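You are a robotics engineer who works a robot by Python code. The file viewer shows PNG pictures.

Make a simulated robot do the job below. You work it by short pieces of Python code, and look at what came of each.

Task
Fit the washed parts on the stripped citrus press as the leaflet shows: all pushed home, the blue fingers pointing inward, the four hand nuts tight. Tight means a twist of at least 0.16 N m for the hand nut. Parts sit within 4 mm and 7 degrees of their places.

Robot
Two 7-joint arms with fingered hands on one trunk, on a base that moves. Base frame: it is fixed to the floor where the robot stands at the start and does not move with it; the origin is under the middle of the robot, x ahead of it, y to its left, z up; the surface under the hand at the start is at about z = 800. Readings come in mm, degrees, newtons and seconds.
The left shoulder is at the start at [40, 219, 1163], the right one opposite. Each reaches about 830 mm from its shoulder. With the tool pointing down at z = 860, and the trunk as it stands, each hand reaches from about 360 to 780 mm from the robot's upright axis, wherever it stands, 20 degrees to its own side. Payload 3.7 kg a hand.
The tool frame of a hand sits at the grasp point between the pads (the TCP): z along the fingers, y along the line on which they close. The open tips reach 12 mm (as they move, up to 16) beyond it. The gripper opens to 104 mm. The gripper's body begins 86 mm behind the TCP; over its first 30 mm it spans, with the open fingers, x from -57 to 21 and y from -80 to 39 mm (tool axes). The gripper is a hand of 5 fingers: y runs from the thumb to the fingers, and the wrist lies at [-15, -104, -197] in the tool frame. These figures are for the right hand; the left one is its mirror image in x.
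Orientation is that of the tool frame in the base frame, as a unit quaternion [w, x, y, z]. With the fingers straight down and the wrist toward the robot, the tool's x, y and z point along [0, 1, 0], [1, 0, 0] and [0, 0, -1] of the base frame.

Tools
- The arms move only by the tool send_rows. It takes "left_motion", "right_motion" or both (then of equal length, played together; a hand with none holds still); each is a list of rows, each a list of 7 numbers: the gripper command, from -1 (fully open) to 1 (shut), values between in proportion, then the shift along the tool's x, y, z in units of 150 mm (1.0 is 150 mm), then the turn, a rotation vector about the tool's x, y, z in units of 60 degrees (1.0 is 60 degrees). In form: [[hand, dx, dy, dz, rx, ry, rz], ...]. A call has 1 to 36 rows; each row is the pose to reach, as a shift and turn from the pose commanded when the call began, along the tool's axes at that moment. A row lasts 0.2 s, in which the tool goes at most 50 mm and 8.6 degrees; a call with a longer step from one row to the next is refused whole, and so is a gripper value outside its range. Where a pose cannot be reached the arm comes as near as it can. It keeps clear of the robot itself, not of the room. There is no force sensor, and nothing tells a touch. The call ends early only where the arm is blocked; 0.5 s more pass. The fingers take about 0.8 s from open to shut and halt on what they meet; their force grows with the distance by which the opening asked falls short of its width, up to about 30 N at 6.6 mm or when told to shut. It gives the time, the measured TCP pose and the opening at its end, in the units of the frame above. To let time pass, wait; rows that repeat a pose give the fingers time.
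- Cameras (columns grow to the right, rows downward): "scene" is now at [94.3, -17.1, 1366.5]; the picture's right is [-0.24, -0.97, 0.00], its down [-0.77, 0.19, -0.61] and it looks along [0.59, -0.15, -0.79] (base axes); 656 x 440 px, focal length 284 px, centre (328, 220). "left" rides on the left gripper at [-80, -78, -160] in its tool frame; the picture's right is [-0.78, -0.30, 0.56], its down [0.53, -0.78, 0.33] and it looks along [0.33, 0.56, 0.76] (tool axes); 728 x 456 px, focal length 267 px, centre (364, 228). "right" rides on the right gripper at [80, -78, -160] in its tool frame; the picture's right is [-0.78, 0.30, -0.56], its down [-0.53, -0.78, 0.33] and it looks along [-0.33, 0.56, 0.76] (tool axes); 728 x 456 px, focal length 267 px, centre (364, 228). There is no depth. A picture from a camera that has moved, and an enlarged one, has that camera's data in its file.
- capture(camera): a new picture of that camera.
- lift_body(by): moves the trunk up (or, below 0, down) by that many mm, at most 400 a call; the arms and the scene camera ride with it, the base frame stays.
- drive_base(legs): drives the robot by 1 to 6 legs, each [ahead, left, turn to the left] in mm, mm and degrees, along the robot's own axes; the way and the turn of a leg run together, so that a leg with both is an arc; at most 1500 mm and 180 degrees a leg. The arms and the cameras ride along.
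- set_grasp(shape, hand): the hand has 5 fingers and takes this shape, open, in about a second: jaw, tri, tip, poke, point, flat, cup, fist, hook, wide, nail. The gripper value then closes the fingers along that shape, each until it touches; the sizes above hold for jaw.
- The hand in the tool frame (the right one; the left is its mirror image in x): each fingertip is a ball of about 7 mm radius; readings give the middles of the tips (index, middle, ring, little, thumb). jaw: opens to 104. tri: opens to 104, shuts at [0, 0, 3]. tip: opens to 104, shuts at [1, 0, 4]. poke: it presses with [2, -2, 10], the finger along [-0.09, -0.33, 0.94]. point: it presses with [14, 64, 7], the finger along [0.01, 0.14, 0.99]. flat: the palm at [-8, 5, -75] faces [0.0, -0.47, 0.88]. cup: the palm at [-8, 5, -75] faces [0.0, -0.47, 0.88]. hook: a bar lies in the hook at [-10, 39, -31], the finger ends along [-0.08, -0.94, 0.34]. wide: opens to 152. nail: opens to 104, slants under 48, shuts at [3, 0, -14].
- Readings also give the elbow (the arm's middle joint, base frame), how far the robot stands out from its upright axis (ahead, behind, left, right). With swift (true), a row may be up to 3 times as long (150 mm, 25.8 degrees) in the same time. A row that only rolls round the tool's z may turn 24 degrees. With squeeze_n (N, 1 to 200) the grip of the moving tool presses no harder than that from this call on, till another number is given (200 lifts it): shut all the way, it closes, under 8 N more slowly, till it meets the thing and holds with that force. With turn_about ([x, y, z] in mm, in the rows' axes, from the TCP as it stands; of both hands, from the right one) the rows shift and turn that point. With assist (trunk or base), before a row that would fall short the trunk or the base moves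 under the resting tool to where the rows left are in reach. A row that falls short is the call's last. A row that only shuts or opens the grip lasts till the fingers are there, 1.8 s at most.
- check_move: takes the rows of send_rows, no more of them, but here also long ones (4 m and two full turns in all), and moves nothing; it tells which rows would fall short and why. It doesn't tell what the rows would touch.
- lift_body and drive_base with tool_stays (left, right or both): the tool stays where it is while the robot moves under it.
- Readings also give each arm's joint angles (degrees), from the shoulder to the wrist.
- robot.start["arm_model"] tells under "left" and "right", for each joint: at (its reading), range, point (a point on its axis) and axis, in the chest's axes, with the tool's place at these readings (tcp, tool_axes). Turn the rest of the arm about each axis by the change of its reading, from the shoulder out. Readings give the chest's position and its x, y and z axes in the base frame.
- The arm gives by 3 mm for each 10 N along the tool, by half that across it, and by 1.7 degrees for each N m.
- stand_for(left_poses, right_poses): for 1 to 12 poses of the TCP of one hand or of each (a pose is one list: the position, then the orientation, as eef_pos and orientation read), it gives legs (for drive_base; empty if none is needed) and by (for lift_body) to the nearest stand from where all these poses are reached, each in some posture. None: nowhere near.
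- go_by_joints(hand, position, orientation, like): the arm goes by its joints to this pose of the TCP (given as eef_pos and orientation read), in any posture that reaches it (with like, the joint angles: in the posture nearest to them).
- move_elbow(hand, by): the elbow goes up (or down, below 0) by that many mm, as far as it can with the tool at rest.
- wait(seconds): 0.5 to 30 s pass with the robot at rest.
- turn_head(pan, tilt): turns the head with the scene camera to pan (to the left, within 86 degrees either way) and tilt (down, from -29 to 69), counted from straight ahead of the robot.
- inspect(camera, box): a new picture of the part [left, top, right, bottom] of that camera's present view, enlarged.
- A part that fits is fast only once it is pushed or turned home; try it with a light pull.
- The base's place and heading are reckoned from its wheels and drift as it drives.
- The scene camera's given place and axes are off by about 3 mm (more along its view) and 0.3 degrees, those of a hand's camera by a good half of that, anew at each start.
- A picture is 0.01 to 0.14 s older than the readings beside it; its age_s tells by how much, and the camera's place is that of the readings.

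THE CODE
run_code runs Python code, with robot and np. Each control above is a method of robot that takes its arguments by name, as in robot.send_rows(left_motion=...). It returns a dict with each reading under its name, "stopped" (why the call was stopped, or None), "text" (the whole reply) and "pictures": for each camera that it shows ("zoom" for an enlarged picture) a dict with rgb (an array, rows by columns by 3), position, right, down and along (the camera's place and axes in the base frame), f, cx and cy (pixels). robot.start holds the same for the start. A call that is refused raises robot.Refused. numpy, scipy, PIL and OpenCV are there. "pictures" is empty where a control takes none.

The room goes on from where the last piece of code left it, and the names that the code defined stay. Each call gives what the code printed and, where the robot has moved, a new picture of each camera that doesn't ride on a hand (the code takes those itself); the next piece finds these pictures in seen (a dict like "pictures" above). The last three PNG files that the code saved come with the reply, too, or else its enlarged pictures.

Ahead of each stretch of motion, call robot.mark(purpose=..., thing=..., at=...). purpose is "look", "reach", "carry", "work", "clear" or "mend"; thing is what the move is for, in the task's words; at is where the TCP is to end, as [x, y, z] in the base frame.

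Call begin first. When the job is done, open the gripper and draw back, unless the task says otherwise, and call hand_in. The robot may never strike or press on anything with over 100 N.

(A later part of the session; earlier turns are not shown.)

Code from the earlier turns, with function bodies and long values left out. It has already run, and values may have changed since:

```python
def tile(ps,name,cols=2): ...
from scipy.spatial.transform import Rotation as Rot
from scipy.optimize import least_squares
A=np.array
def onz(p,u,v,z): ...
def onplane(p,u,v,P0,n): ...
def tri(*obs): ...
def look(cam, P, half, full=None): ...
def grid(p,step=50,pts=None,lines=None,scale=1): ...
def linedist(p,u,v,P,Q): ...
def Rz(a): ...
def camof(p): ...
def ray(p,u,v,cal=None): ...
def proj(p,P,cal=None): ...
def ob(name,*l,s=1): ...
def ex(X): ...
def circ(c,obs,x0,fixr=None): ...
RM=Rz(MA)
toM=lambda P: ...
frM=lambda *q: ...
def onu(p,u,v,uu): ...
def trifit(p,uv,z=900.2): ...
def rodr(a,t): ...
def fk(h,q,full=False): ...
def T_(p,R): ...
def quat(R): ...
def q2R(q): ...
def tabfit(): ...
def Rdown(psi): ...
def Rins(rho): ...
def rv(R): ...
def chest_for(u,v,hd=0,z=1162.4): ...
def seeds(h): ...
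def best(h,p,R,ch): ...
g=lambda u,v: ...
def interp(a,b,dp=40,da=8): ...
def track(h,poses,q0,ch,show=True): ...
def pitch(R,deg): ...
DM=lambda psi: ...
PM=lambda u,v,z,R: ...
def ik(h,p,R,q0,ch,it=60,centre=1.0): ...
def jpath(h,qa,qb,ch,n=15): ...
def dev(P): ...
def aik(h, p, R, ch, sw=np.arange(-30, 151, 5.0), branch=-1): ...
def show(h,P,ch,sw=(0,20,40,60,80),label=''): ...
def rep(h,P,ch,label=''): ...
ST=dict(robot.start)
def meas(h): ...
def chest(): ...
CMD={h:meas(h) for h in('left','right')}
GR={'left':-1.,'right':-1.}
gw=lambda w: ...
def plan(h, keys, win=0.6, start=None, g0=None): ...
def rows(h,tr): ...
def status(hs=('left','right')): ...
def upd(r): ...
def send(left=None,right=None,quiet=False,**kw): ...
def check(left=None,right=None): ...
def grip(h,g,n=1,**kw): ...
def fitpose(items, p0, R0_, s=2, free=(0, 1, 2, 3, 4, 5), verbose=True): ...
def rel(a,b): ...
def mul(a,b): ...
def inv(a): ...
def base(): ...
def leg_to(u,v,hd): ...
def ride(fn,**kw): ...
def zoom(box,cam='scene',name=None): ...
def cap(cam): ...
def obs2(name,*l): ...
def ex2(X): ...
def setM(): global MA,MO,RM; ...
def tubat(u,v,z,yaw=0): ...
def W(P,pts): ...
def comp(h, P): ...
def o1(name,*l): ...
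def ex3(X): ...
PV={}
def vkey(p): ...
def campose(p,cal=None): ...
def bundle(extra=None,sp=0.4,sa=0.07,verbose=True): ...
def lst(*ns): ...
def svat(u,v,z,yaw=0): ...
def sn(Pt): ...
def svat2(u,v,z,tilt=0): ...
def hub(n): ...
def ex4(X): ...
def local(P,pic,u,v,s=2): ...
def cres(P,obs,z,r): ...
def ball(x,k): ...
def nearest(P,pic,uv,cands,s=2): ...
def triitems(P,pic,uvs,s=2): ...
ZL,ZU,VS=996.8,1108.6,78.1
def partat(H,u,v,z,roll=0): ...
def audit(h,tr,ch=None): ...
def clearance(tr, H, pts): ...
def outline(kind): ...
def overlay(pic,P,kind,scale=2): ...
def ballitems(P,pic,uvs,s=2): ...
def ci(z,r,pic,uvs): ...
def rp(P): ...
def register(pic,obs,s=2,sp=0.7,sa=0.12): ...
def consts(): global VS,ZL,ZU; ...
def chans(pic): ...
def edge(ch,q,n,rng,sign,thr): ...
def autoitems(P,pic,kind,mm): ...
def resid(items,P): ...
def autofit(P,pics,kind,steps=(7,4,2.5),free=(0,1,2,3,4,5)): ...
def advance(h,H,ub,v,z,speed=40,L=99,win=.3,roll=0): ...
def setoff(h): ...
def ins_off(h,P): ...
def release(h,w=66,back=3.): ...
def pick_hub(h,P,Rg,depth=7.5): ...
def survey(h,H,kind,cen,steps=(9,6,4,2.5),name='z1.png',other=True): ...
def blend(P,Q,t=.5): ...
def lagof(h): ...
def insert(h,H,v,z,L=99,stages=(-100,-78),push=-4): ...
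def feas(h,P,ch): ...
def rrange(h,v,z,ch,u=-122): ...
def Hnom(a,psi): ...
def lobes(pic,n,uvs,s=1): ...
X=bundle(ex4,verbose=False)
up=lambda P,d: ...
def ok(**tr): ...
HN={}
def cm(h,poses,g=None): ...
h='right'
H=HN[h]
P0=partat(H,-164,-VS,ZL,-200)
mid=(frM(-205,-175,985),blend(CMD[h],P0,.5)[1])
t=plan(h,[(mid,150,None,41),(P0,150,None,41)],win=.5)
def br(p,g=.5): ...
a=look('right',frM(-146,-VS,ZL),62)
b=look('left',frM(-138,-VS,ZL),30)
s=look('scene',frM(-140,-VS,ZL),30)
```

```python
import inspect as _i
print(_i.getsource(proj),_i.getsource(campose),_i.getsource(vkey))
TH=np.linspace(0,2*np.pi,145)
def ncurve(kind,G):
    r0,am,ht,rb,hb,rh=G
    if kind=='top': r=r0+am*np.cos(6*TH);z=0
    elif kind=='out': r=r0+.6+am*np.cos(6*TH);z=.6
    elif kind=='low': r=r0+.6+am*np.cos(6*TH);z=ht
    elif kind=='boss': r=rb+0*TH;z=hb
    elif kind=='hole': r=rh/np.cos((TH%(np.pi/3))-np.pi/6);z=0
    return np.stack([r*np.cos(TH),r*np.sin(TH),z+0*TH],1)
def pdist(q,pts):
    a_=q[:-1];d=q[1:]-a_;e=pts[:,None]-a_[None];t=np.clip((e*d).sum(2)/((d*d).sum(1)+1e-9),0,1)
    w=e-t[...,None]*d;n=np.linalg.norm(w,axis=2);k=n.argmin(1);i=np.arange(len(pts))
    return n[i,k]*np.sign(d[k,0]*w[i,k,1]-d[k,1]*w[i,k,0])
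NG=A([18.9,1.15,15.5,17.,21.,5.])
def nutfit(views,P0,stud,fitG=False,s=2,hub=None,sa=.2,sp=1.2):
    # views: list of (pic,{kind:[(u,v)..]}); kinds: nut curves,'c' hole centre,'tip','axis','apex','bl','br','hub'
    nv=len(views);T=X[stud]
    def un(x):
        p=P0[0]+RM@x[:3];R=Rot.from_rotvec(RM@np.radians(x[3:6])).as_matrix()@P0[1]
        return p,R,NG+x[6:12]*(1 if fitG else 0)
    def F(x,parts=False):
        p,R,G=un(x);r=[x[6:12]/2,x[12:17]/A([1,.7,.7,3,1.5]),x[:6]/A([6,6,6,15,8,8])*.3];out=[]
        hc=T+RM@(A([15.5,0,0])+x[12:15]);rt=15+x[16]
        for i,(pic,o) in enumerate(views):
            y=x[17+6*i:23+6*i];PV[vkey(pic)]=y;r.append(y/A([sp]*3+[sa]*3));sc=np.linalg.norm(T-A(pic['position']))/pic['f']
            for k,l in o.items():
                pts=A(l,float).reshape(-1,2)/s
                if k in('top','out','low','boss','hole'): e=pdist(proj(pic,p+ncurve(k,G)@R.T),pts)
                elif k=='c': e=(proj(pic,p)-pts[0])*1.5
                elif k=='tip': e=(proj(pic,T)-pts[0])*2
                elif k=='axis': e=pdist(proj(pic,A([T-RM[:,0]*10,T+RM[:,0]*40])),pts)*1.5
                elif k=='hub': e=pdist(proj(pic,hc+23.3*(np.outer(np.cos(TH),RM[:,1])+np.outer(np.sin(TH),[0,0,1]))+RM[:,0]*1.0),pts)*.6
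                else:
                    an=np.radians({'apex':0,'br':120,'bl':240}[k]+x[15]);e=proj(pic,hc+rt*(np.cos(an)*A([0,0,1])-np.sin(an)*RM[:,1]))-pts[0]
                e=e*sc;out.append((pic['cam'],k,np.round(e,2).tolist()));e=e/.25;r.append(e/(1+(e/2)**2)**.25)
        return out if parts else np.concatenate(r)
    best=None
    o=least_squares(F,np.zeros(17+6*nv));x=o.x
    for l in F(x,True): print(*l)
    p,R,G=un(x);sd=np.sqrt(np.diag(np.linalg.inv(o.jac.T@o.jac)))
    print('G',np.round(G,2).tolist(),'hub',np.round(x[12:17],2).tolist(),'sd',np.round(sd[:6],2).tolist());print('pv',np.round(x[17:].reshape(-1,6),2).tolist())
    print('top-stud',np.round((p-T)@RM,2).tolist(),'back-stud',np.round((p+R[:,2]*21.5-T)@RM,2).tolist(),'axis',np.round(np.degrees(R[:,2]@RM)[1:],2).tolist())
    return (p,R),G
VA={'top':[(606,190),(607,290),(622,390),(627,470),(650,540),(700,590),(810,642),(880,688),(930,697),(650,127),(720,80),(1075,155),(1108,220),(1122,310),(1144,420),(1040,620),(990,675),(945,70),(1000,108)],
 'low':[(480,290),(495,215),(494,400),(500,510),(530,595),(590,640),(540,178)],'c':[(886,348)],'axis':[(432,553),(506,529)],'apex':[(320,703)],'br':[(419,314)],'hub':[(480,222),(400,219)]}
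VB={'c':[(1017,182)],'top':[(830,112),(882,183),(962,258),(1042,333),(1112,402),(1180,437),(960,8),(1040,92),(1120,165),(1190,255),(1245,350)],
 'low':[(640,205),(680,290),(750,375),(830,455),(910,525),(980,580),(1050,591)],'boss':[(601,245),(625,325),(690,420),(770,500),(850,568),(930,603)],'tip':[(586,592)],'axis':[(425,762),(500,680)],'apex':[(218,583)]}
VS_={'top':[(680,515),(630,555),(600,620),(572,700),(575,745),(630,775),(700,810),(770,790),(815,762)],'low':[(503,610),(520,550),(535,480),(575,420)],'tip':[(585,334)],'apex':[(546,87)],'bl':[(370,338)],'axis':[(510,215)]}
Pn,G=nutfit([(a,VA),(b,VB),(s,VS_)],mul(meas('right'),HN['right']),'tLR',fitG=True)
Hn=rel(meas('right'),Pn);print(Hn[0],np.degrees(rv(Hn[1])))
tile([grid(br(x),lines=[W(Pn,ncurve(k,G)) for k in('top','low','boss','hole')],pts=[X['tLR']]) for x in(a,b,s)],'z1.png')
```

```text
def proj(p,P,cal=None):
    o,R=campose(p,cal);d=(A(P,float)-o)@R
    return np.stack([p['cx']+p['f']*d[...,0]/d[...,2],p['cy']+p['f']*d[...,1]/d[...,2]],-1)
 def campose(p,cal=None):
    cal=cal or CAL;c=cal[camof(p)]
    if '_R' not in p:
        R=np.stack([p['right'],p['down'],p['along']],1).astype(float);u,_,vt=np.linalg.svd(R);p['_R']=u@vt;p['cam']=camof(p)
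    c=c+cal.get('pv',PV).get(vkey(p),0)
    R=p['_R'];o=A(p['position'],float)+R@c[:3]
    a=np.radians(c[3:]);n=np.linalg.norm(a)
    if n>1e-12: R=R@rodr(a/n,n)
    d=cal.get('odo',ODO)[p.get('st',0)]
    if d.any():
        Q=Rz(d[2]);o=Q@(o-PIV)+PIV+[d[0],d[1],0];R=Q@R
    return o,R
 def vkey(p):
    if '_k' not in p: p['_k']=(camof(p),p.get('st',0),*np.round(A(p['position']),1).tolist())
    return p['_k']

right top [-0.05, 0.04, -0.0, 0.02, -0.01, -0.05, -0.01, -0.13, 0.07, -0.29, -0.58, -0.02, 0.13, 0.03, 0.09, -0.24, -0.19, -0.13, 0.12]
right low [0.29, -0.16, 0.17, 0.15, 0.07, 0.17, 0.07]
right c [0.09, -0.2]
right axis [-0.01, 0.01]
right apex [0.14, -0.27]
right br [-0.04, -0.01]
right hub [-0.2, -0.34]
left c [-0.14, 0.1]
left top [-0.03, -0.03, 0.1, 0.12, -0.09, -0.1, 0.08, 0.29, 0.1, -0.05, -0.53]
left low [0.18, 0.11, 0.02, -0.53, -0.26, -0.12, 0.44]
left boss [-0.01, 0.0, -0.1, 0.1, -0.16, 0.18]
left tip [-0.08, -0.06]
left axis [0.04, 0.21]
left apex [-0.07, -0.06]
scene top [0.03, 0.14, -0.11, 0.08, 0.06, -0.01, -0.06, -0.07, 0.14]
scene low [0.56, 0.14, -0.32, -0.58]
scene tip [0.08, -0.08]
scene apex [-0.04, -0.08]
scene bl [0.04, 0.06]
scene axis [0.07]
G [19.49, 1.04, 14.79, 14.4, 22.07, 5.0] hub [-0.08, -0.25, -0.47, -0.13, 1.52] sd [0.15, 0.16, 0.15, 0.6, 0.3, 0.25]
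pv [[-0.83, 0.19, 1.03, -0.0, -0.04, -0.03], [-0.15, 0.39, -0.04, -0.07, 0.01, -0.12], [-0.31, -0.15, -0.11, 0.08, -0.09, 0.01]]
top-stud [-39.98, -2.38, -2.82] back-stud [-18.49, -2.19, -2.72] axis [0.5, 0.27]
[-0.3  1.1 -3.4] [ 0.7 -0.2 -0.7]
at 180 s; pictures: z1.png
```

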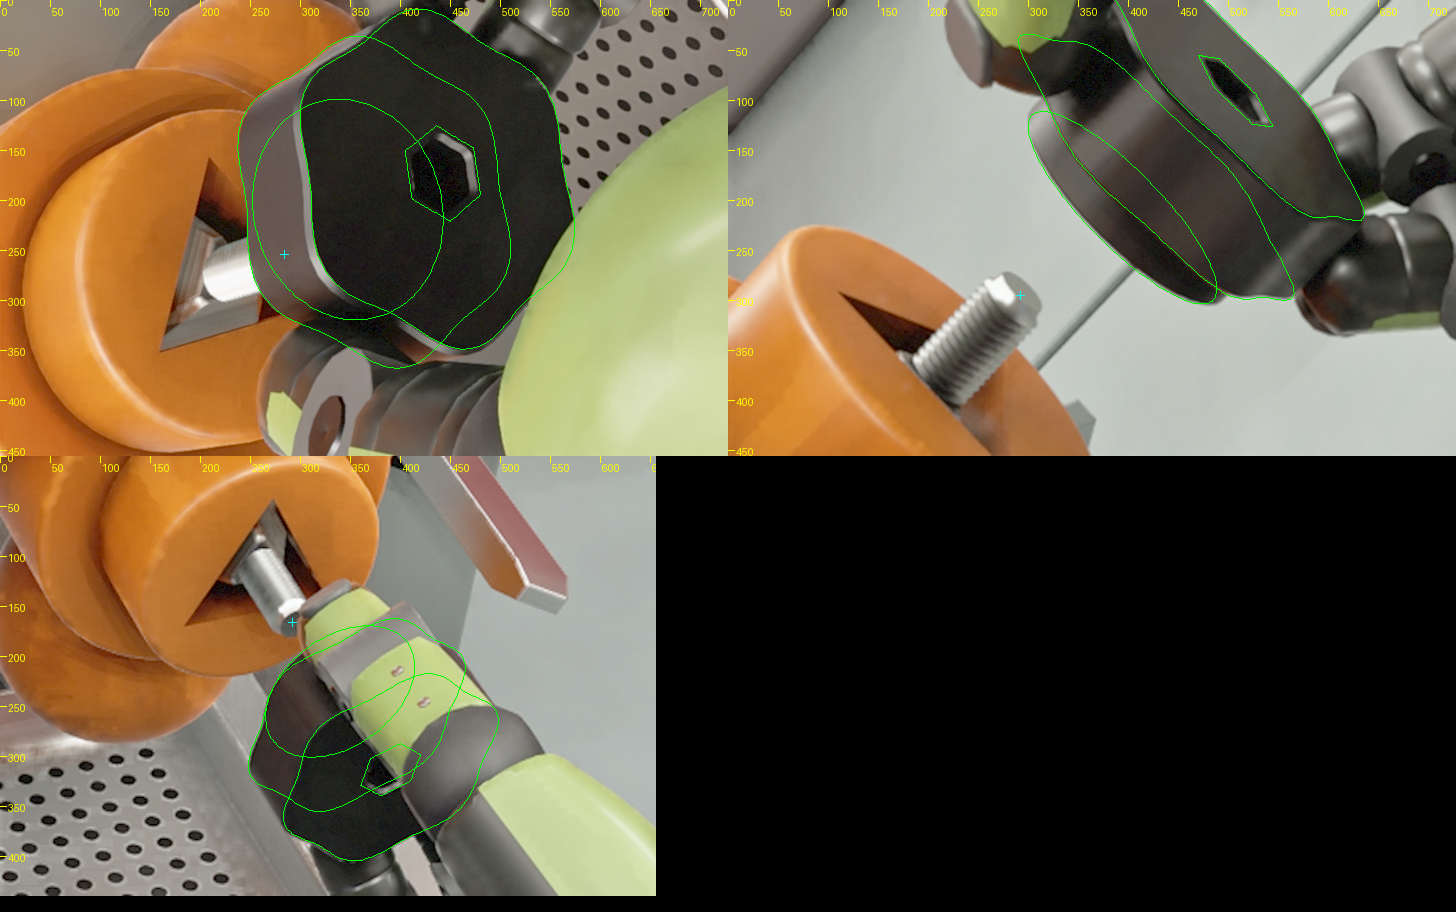

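```python
NG=A([19.49,1.04,14.8,14.4,22.,4.4])
h='right';HN[h]=Hn;setoff(h)
def nutpose(h,ut,stud,roll,dv=0,dz=0):
    T=toM(X[stud]);return ins_off(h,partat(HN[h],ut,T[1]+dv,T[2]+dz,roll))
def rho_of(R): return np.degrees(np.arctan2(-R[:,1]@RM[:,1],R[2,1]))
def nstat(h,stud):
    p,R=mul(meas(h),HN[h]);print('nut top',np.round((p-X[stud])@RM,2).tolist(),'axis',np.round(np.degrees(R[:,2]@RM)[1:],1).tolist(),'rho %.1f'%rho_of(R),'lag',np.round(lagof(h),2).tolist(),'w',ST[h+'_width'],A(ST[h+'_fingertips'])[[0,1,4]].tolist())
RHO=rho_of(Pn[1])-360;print(RHO)
P1=nutpose(h,-123-22-2,'tLR',RHO)
robot.mark(purpose='carry',thing='hand nut',at=list(P1[0]))
send(right=plan(h,[(P1,30,None)],win=.3));nstat(h,'tLR')
def views(h,stud,u=-136,g=.55):
    T=toM(X[stud]);C=frM(u,T[1],T[2]);o='left' if h=='right' else 'right'
    return look(h,C,66),look(o,C,32),look('scene',C,32)
def ov(vs,P,stud,name='z1.png',kinds=('top','low','boss')):
    T=X[stud];tile([grid(br(x),lines=[W(P,ncurve(k,NG)) for k in kinds]+[[T,T+RM[:,0]*20]],pts=[T,P[0]]) for x in vs],name)
a2,b2,s2=views(h,'tLR');ov((a2,b2,s2),mul(meas(h),HN[h]),'tLR')
```

```text
-201.05365430314194
t 181.1 rows 5 chest z 1150.8
right M [-143.8  -77.8  998.9] err [ 0.  -0.1 -1.6] [-0.1  0.   0. ] w 33.2 q [ -56  142   36  135 -150   74  103] elb [-395. -244. 1282.]
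nut top [-24.27, 0.15, -0.92] axis [-0.1, 0.2] rho 159.2 lag [0.25, -0.14, 0.91] w 33.2 [[8.1, 22.9, 4.4], [-9.1, 23.3, 4.0], [-0.1, -25.3, 3.0]]
at 181 s; pictures: scene, z1.png
```

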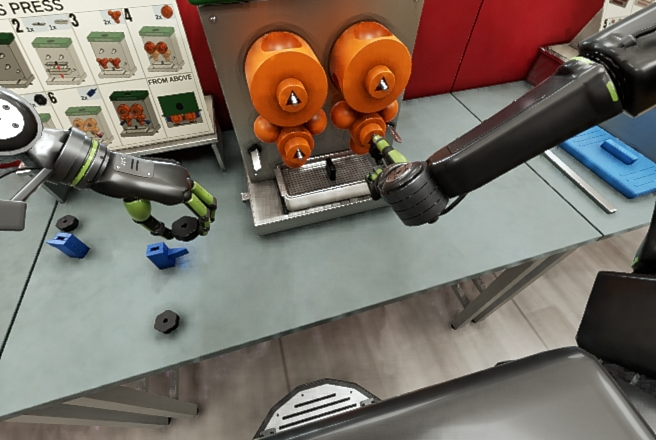

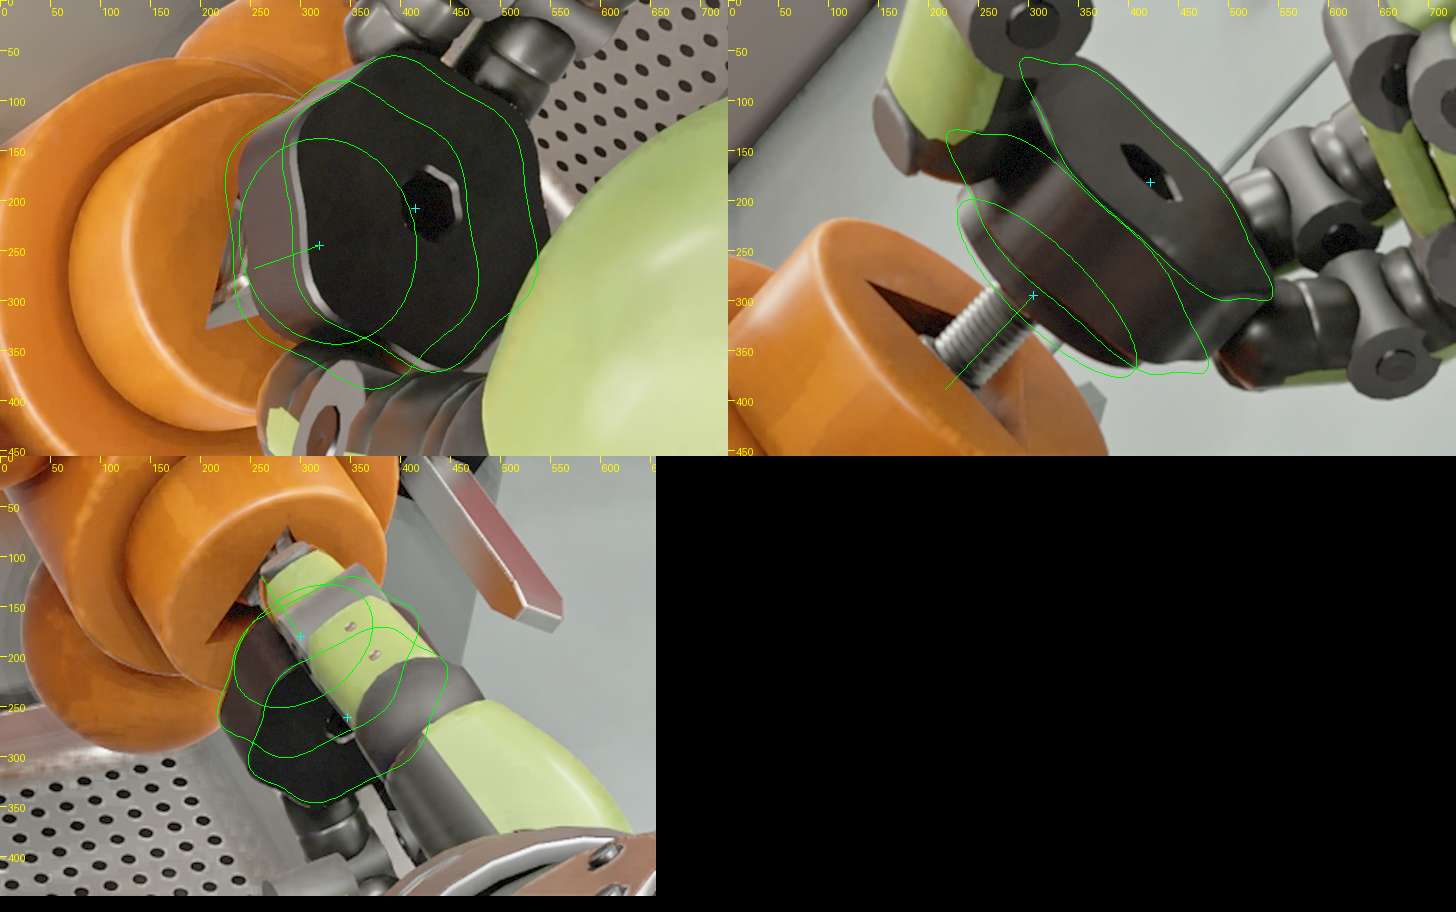

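```python
grid(br(a2),scale=2).save('z1.png');grid(br(b2),scale=2).save('z2.png')
print(vkey(b),vkey(b2))
```

```text
('left', 3, 310.4, 74.8, 1159.0) ('left', 3, 310.5, 74.9, 1159.0)
at 181 s; pictures: z1.png, z2.png
```

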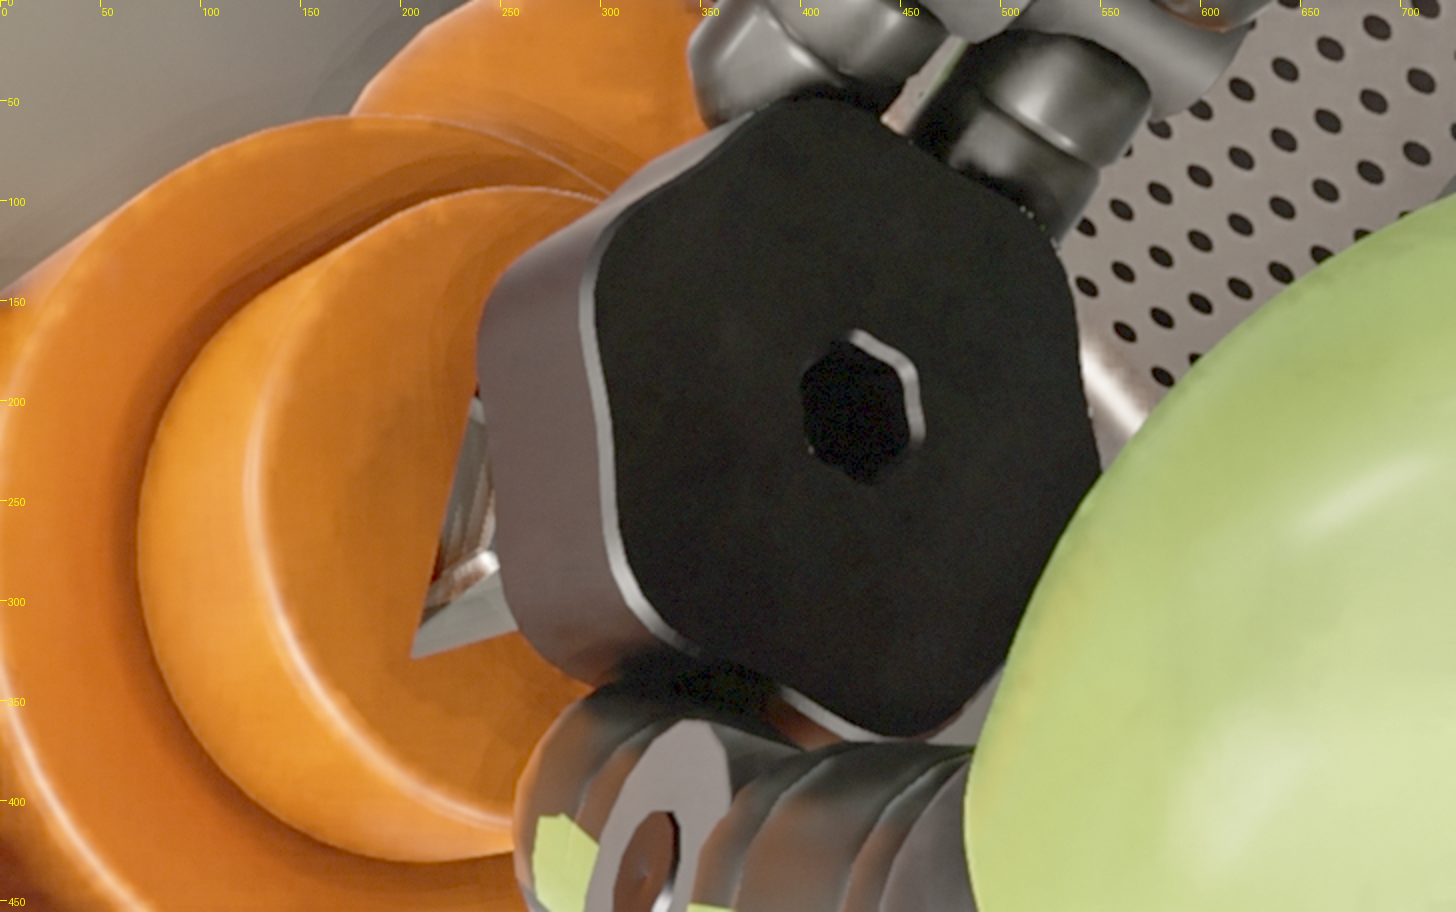

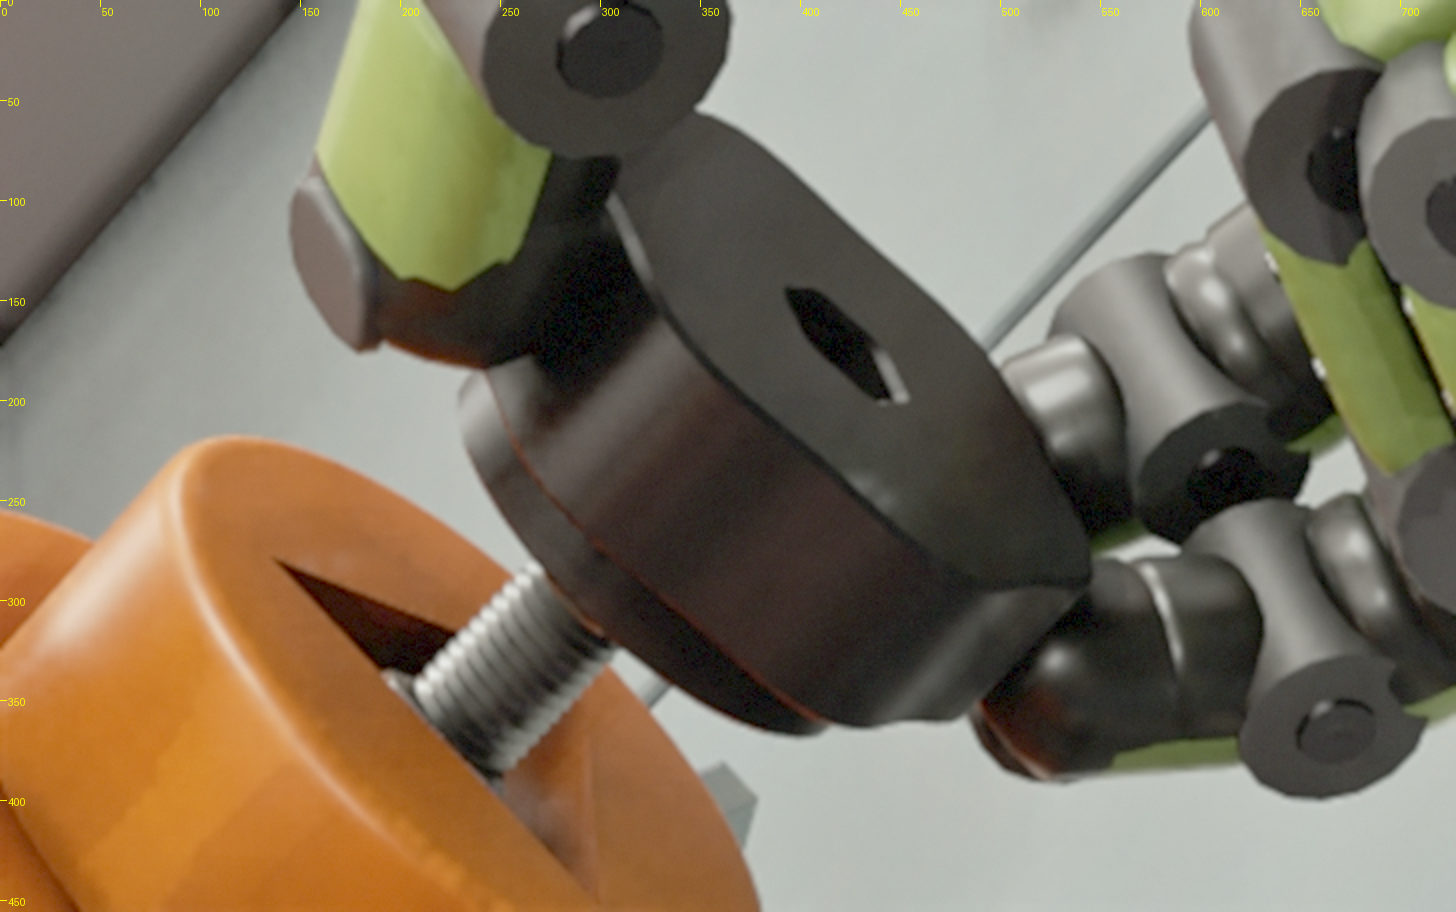

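```python
def nutfit(views,P0,stud,s=2,hub=None,sa=.2,sp=1.2,verbose=False,sr=(15,8,8)):
    nv=len(views);T=X[stud];G=NG
    h0,hs=(A([0,-.1,-.4,0,1.5]),A([1,.5,.5,3,.3])) if hub is None else (A(hub),A([.2,.1,.1,.3,.1]))
    def un(x): return P0[0]+RM@x[:3],Rot.from_rotvec(RM@np.radians(x[3:6])).as_matrix()@P0[1]
    def F(x,parts=False):
        p,R=un(x);hb=x[6:11]+h0;r=[x[6:11]/hs,x[:6]/A([20,20,20,*sr])];out=[]
        hc=T+RM@(A([15.5,0,0])+hb[:3]);rt=15+hb[4]
        for i,(pic,o) in enumerate(views):
            y=x[11+6*i:17+6*i];PV[vkey(pic)]=y;r.append(y/A([sp]*3+[sa]*3));sc=np.linalg.norm(T-A(pic['position']))/pic['f']
            for k,l in o.items():
                pts=A(l,float).reshape(-1,2)/s
                if k in('top','out','low','boss','hole'): e=pdist(proj(pic,p+ncurve(k,G)@R.T),pts)
                elif k=='c': e=(proj(pic,p)-pts[0])*1.5
                elif k=='tip': e=(proj(pic,T)-pts[0])*2
                elif k=='axis': e=pdist(proj(pic,A([T-RM[:,0]*10,T+RM[:,0]*40])),pts)*1.5
                elif k=='hub': e=pdist(proj(pic,hc+23.3*(np.outer(np.cos(TH),RM[:,1])+np.outer(np.sin(TH),[0,0,1]))+RM[:,0]*1.0),pts)*.6
                else:
                    an=np.radians({'apex':0,'br':120,'bl':240}[k]+hb[3]);e=proj(pic,hc+rt*(np.cos(an)*A([0,0,1])-np.sin(an)*RM[:,1]))-pts[0]
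                e=e*sc;out.append((pic['cam'],k,np.round(e,2).tolist()));e=e/.25;r.append(e/(1+(e/2)**2)**.25)
        return out if parts else np.concatenate(r)
    o=least_squares(F,np.zeros(11+6*nv));x=o.x;ps=F(x,True)
    print('worst',sorted([(max(np.abs(l[2])),l[0],l[1]) for l in ps])[-3:])
    if verbose:
        for l in ps: print(*l)
    p,R=un(x);sd=np.sqrt(np.diag(np.linalg.inv(o.jac.T@o.jac)))
    print('hub',np.round(x[6:11]+h0,2).tolist(),'sd',np.round(sd[:6],2).tolist());print('pv',np.round(x[11:].reshape(-1,6),2).tolist())
    print('top-stud',np.round((p-T)@RM,2).tolist(),'back-stud',np.round((p+R[:,2]*22-T)@RM,2).tolist(),'axis',np.round(np.degrees(R[:,2]@RM)[1:],2).tolist(),'rho %.1f'%rho_of(R))
    return (p,R),x[6:11]+h0
HUB={'tLR':[-0.08,-0.25,-0.47,-0.13,1.52]}
VA={'c':[(861,407)],'top':[(598,290),(610,420),(617,520),(640,590),(690,640),(800,695),(900,737),(1070,290),(1085,390),(1101,465),(1005,665),(910,145),(820,97)],'low':[(478,340),(492,470),(505,600),(550,665),(505,270)],'apex':[(411,658)],'hub':[(510,186),(580,194)]}
VB={'c':[(846,346)],'top':[(690,342),(780,420),(860,490),(950,570),(760,145),(850,228),(960,320),(1040,435)],'boss':[(460,410),(490,490),(550,580),(650,672),(730,720),(790,735)],'axis':[(462,730),(572,610)],'apex':[(271,557)]}
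Pn,_=nutfit([(a2,VA),(b2,VB)],mul(meas(h),HN[h]),'tLR',hub=HUB['tLR'])
```

```text
worst [(np.float64(0.36), 'left', 'boss'), (np.float64(0.38), 'right', 'top'), (np.float64(0.41), 'left', 'top')]
hub [-0.15, -0.26, -0.48, -0.19, 1.53] sd [0.31, 0.28, 0.17, 0.96, 0.39, 0.29]
pv [[-1.05, 1.57, 1.53, -0.15, -0.05, 0.0], [0.15, 0.8, -0.37, -0.13, -0.04, -0.0]]
top-stud [-24.35, 1.54, -0.63] back-stud [-2.35, 1.3, -0.82] axis [-0.6, -0.49] rho 158.7
at 181 s; pictures: none, as the robot has not moved
```

```python
grid(br(s2,.45),scale=2).save('z1.png')
```

```text
at 181 s; pictures: z1.png
```

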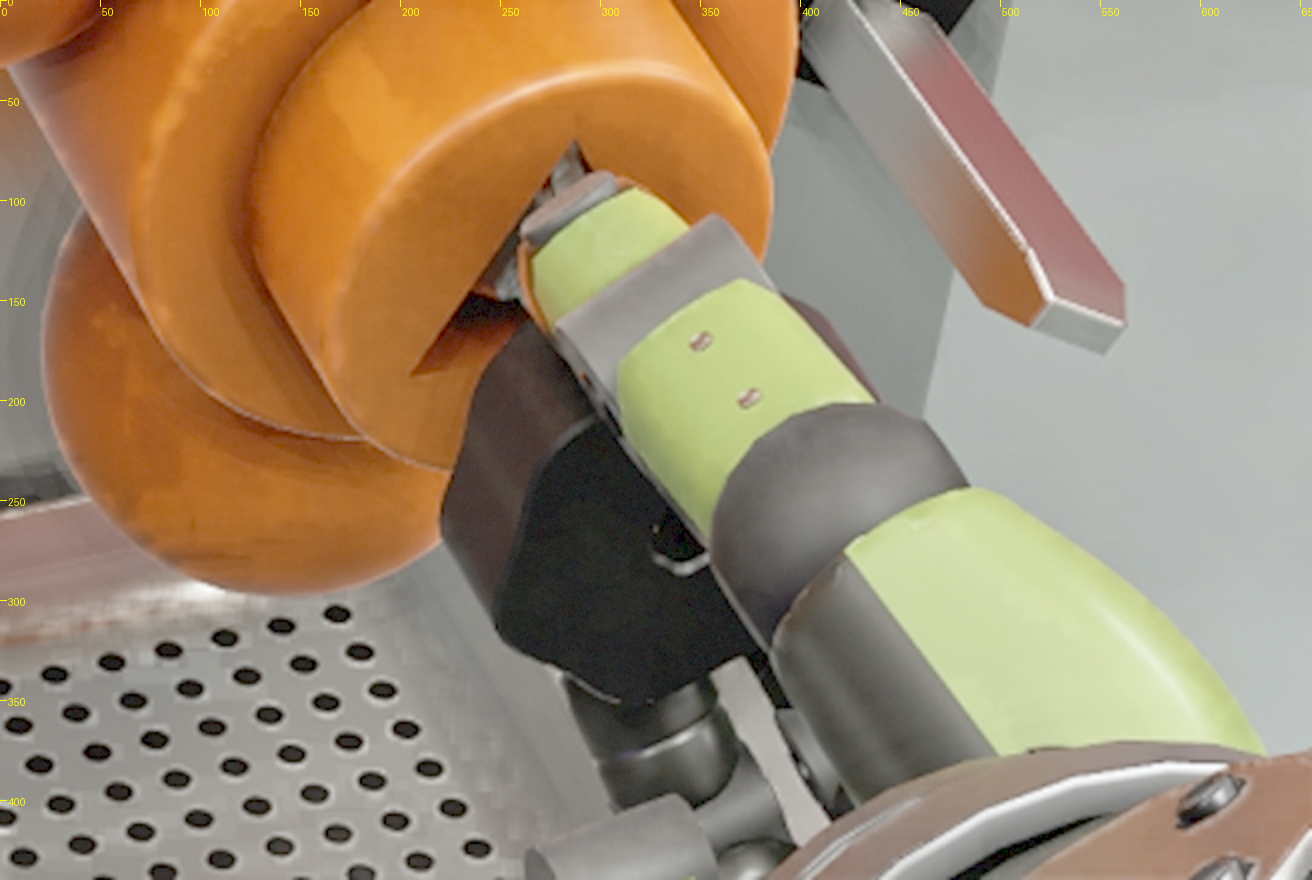

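```python
VS_={'top':[(598,418),(550,458),(522,520),(497,595),(502,635),(555,667),(620,702),(690,682),(735,658)],'low':[(441,520),(455,460),(470,395),(505,345)],'apex':[(575,140)],'bl':[(410,375)]}
Pn,_=nutfit([(a2,VA),(b2,VB),(s2,VS_)],mul(meas(h),HN[h]),'tLR',hub=HUB['tLR'])
```

```text
worst [(np.float64(0.39), 'right', 'top'), (np.float64(0.42), 'left', 'top'), (np.float64(0.58), 'scene', 'low')]
hub [-0.15, -0.25, -0.5, -0.16, 1.54] sd [0.29, 0.22, 0.17, 0.77, 0.33, 0.28]
pv [[-1.16, 1.52, 1.65, -0.15, -0.05, -0.02], [0.01, 0.85, -0.32, -0.12, -0.03, -0.01], [-0.34, 0.05, -0.62, 0.06, -0.08, -0.03]]
top-stud [-24.27, 1.42, -0.64] back-stud [-2.27, 1.14, -0.81] axis [-0.74, -0.43] rho 158.7
at 181 s; pictures: none, as the robot has not moved
```

```python
def sh(P,du=0,dv=0,dz=0): return (P[0]+RM@A([du,dv,dz]),P[1])
c0=CMD[h];m0=meas(h)
robot.mark(purpose='carry',thing='hand nut',at=list(sh(c0,7)[0]))
send(right=plan(h,[(sh(c0,1,-1.1,.8),10,None),(sh(c0,7,-1.1,.8),12,None)],win=.2));nstat(h,'tLR');print((meas(h)[0]-m0[0])@RM)
a3,b3,s3=views(h,'tLR');tile([br(x) for x in(a2,a3,b2,b3)],'z1.png')
```

```text
t 182.3 rows 5 chest z 1150.8
right M [-137.   -79.5 1001.8] err [-0.1 -0.7  0.5] [-0.2  0.2  0. ] w 33.3 q [ -55  142   36  134 -149   72  102] elb [-393. -243. 1285.]
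nut top [-17.41, -1.55, 1.98] axis [-0.1, 0.1] rho 159.0 lag [0.39, 0.46, -1.19] w 33.3 [[8.1, 22.9, 4.4], [-9.1, 23.3, 4.0], [-0.1, -25.3, 3.0]]
[ 6.9 -1.7  2.9]
at 182 s; pictures: scene, z1.png
```

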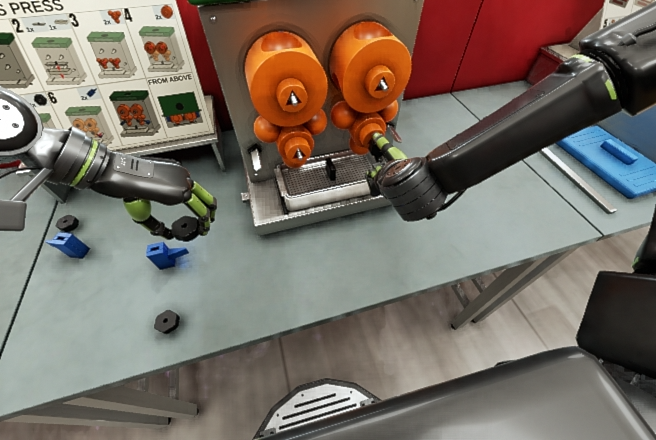

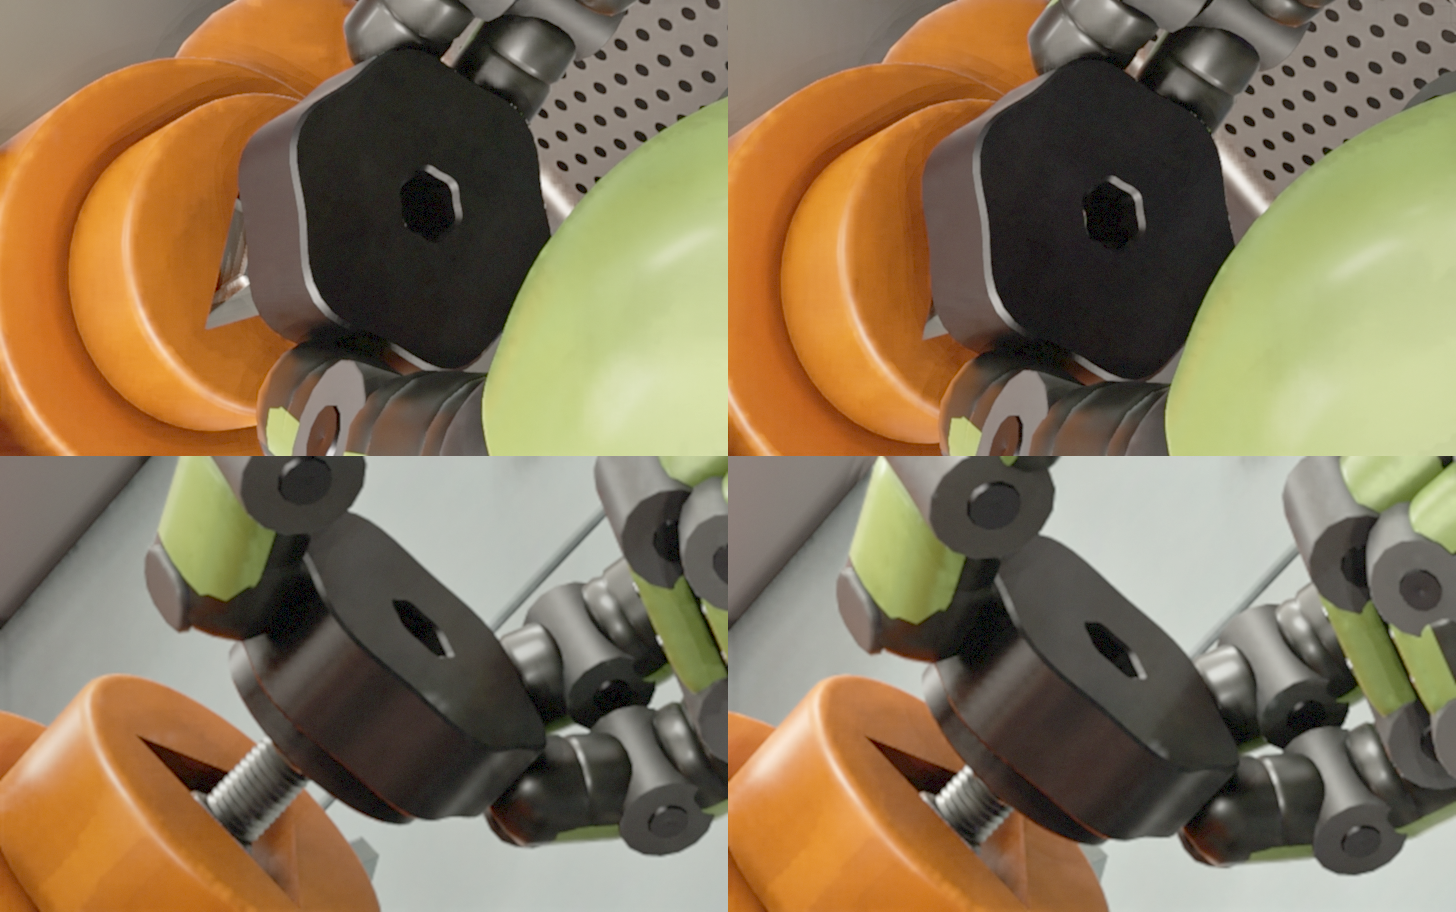

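```python
for k in range(3):
    c0=CMD[h];m0=meas(h)
    robot.mark(purpose='carry',thing='hand nut',at=list(sh(c0,4)[0]))
    send(right=plan(h,[(sh(c0,4,0,-.3 if k==0 else 0),14,None)],win=.1),quiet=True);nstat(h,'tLR');d=(meas(h)[0]-m0[0])@RM;print(d)
    if lagof(h)[0]>1.1: break
a4,b4,s4=views(h,'tLR');tile([br(x) for x in(a3,a4,b3,b4)],'z1.png')
```

```text
nut top [-13.49, -2.3, -0.02] axis [-0.1, 0.1] rho 159.0 lag [0.47, 1.21, 0.51] w 33.3 [[8.1, 22.9, 4.4], [-9.1, 23.3, 4.0], [-0.1, -25.3, 3.0]]
[ 3.9 -0.8 -2. ]
nut top [-10.7, -0.42, 1.28] axis [-0.2, 0.3] rho 159.1 lag [1.68, -0.67, -0.79] w 33.6 [[8.1, 22.9, 4.4], [-9.1, 23.3, 4.0], [-0.1, -25.3, 3.0]]
[2.8 1.9 1.3]
at 184 s; pictures: scene, z1.png
```

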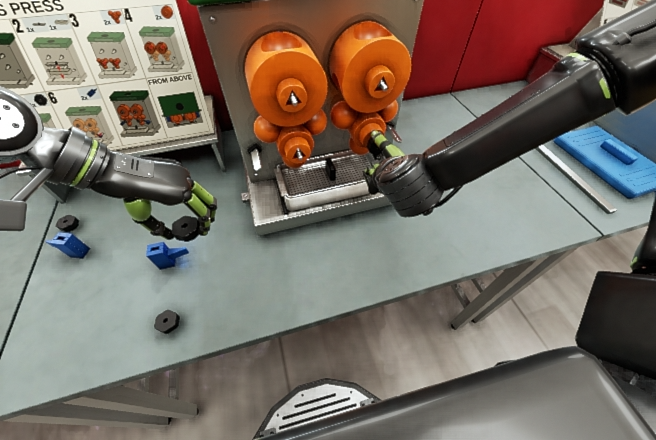

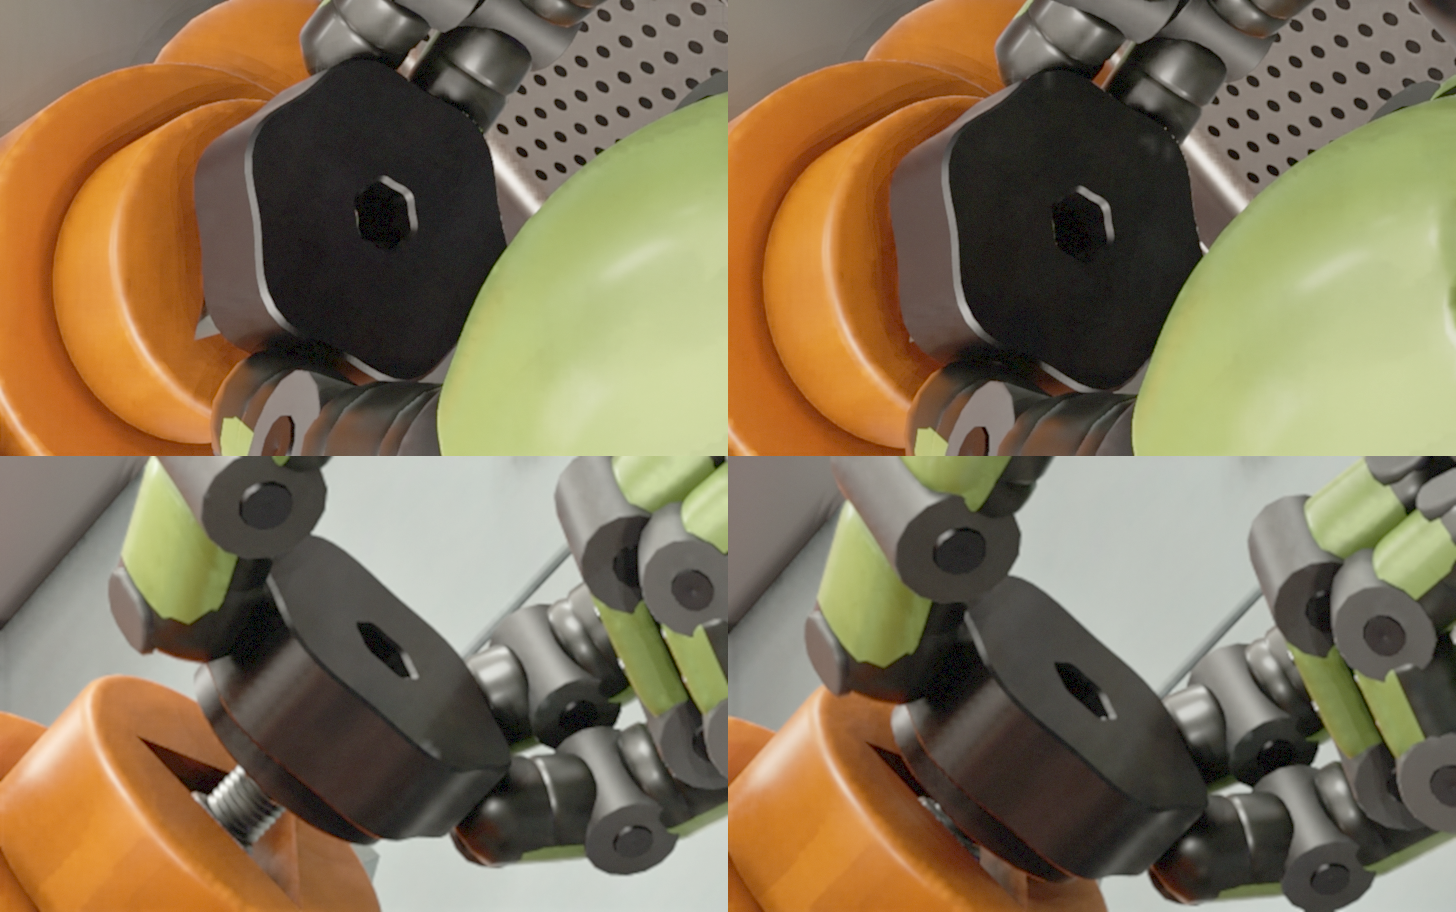

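```python
def rollrows(h,stud,r0,r1,u0,u1,step=8.4,g=None,dv=0,dz=0):
    T=toM(X[stud]);n=int(np.ceil(abs(r1-r0)/step));g=GR[h] if g is None else g
    return [(g,frM(u0+(u1-u0)*t,T[1]+dv,T[2]+dz),Rins(r0+(r1-r0)*t)) for t in np.arange(1,n+1)/n]
print(toM(CMD[h][0]),toM(meas(h)[0]),rho_of(CMD[h][1]),np.degrees(CMD[h][1][:,2]@RM))
u0=toM(CMD[h][0])[0];r0=rho_of(CMD[h][1])-360
print(ok(right=rollrows(h,'tLR',r0,100,u0,u0+1.5)))
t=rollrows(h,'tLR',r0,-110,u0+.6,u0+1.2,dv=-.5,dz=1.)
robot.mark(purpose='work',thing='hand nut',at=list(t[-1][1]))
send(right=t);nstat(h,'tLR')
a5,b5,s5=views(h,'tLR');tile([br(x) for x in(a4,a5,b4,b5)],'z1.png')
```

```text
[-128.8  -78.8 1001. ] [-130.3  -78.4 1001.1] 160.0058160340255 [57.3 -0.5 -0.3]
36 rows: right hand would fall short: row 8, 9, 10, 11, 12, 13, 14, 15, 16, 17, 18, 19, 20, 21, 22, 23, 24, 25, 26, 27, 28, 29, 30, 31, 32, 33, 34, 35, 36 (row 8: joint 1, 5 at its end (1 is at the shoulder); short by 1.0 mm and 5.0 degrees; another posture of the arm reaches the last pose; with assist the robot looks for a place from which the rows are in reach)
right fingertips at the last pose, as now bent (base frame): [[410.0, -416.0, 1001.0], [410.0, -414.0, 984.0], [348.0, -370.0, 973.0], [343.0, -366.0, 962.0], [418.0, -367.0, 1002.0]]
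False
t 185.9 rows 11 chest z 1154.4
right M [-129.4  -79.3  998.9] err [-1.7 -0.8 -0.8] [-25.9   0.7   0.6] w 33.2 q [ -67  108   49  129 -165   24  129] elb [-506. -354. 1184.]
nut top [-9.81, -0.33, -0.38] axis [0.1, -0.2] rho -136.6 lag [1.98, 0.5, 0.14] w 33.2 [[8.9, 23.0, 3.5], [-9.1, 23.3, 4.0], [1.0, -25.2, 3.6]]
at 186 s; pictures: scene, z1.png
```

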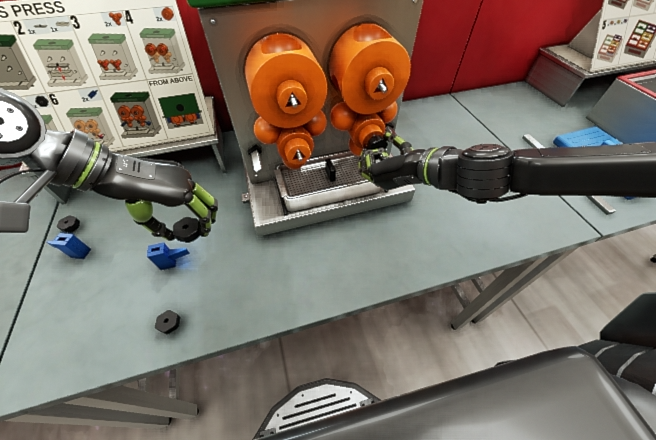

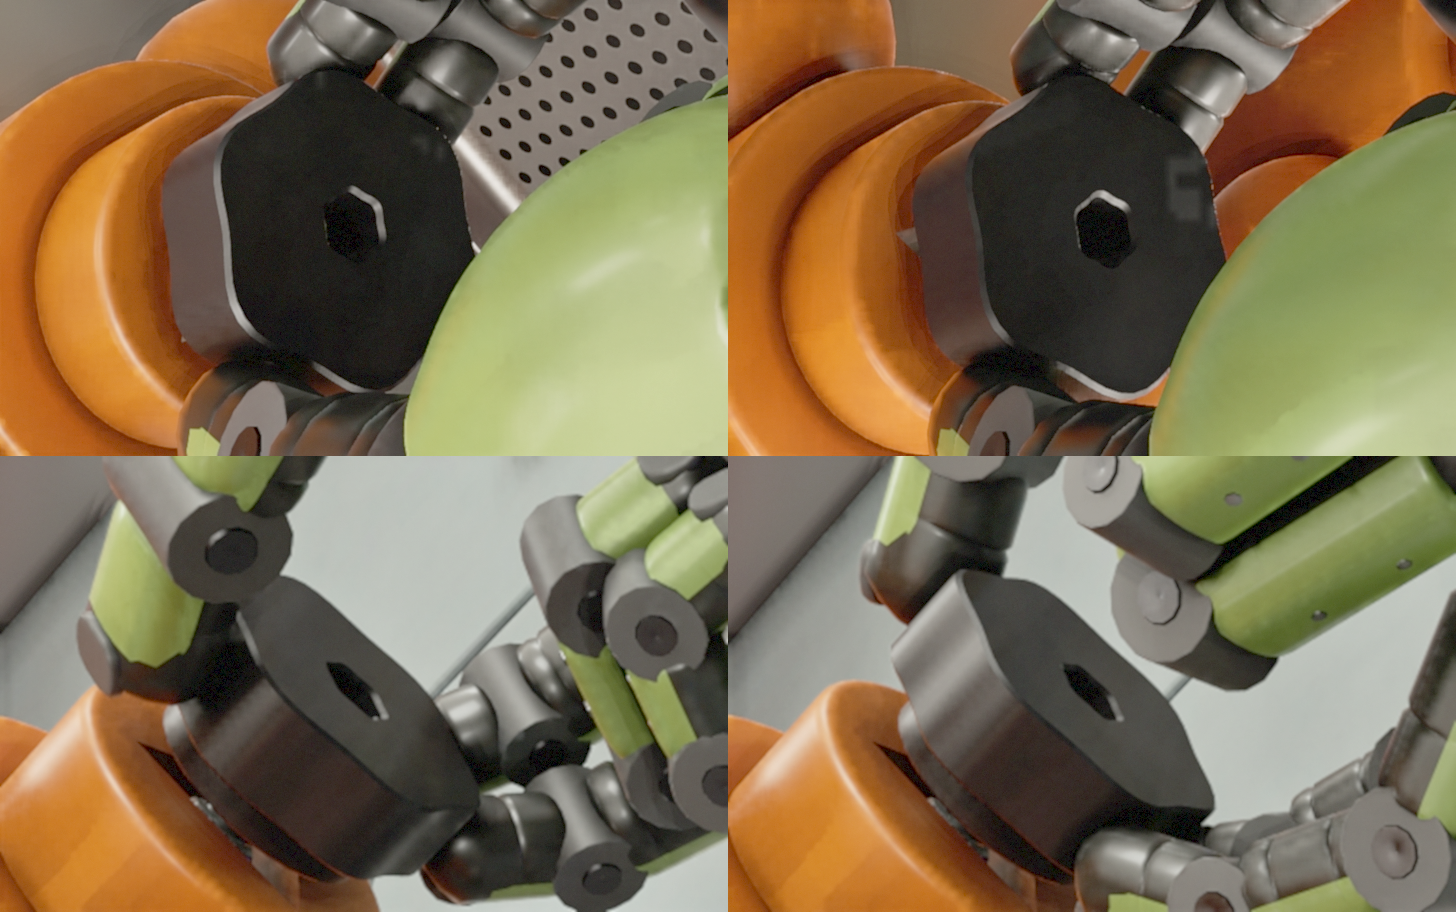

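```python
def cmdtips(h):
    t=robot.check_move(**{h+'_motion':[[GR[h],0,0,0,0,0,0]]})['text'];l=[x for x in t.split('\n') if x.startswith(h+' fingertips')][0]
    return A(eval(l.split(':')[-1]))
def resync(h):
    ct=cmdtips(h);p,R=meas(h);mt=W((p,R),A(ST[h+'_fingertips']));d=(ct-mt).mean(0);print('cmd-meas',d@RM,np.abs(ct-mt-d).max());CMD[h]=(p+d,R)
def go(**tr):
    kw={k:tr.pop(k) for k in list(tr) if k not in('left','right')}
    c=robot.check_move(**{h+'_motion':rows(h,(list(t)+[t[-1]]*(max(len(x) for x in tr.values())-len(t)))[:36]) for h,t in tr.items()})['text']
    if 'every row is in reach' not in c: raise RuntimeError('not sent: '+c.split('\n')[0])
    r=send(**tr,**kw)
    if 'out of reach' in r['text']:
        print([l for l in r['text'].split('\n') if 'out of reach' in l])
        for h in tr: resync(h)
        raise RuntimeError('fell short')
    return r
resync('right')
m0=meas(h);c0=CMD[h]
robot.mark(purpose='work',thing='hand nut',at=list(sh(m0,-3.5)[0]))
P=(c0[0]+RM[:,0]*((m0[0]-c0[0])@RM[:,0]-3.5),c0[1]@Rot.from_rotvec([0,0,np.radians(-1)]).as_matrix())
go(right=plan(h,[(P,12,None)],win=.1));print((meas(h)[0]-m0[0])@RM)
a6,b6,s6=views(h,'tLR');tile([br(x) for x in(a5,a6,b5,b6)],'z1.png')
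```

```text
cmd-meas [ 2.  -0.1  1.3] 0.7128065682811211
t 186.9 rows 3 chest z 1153.6
right M [-130.4  -80.4 1000.8] err [ 2.5 -1.   0.6] [ 0.2 -0.2  0.1] w 34.0 q [ -66  108   48  130 -164   25  128] elb [-509. -352. 1187.]
[-1.  -1.1  1.9]
at 187 s; pictures: scene, z1.png
```

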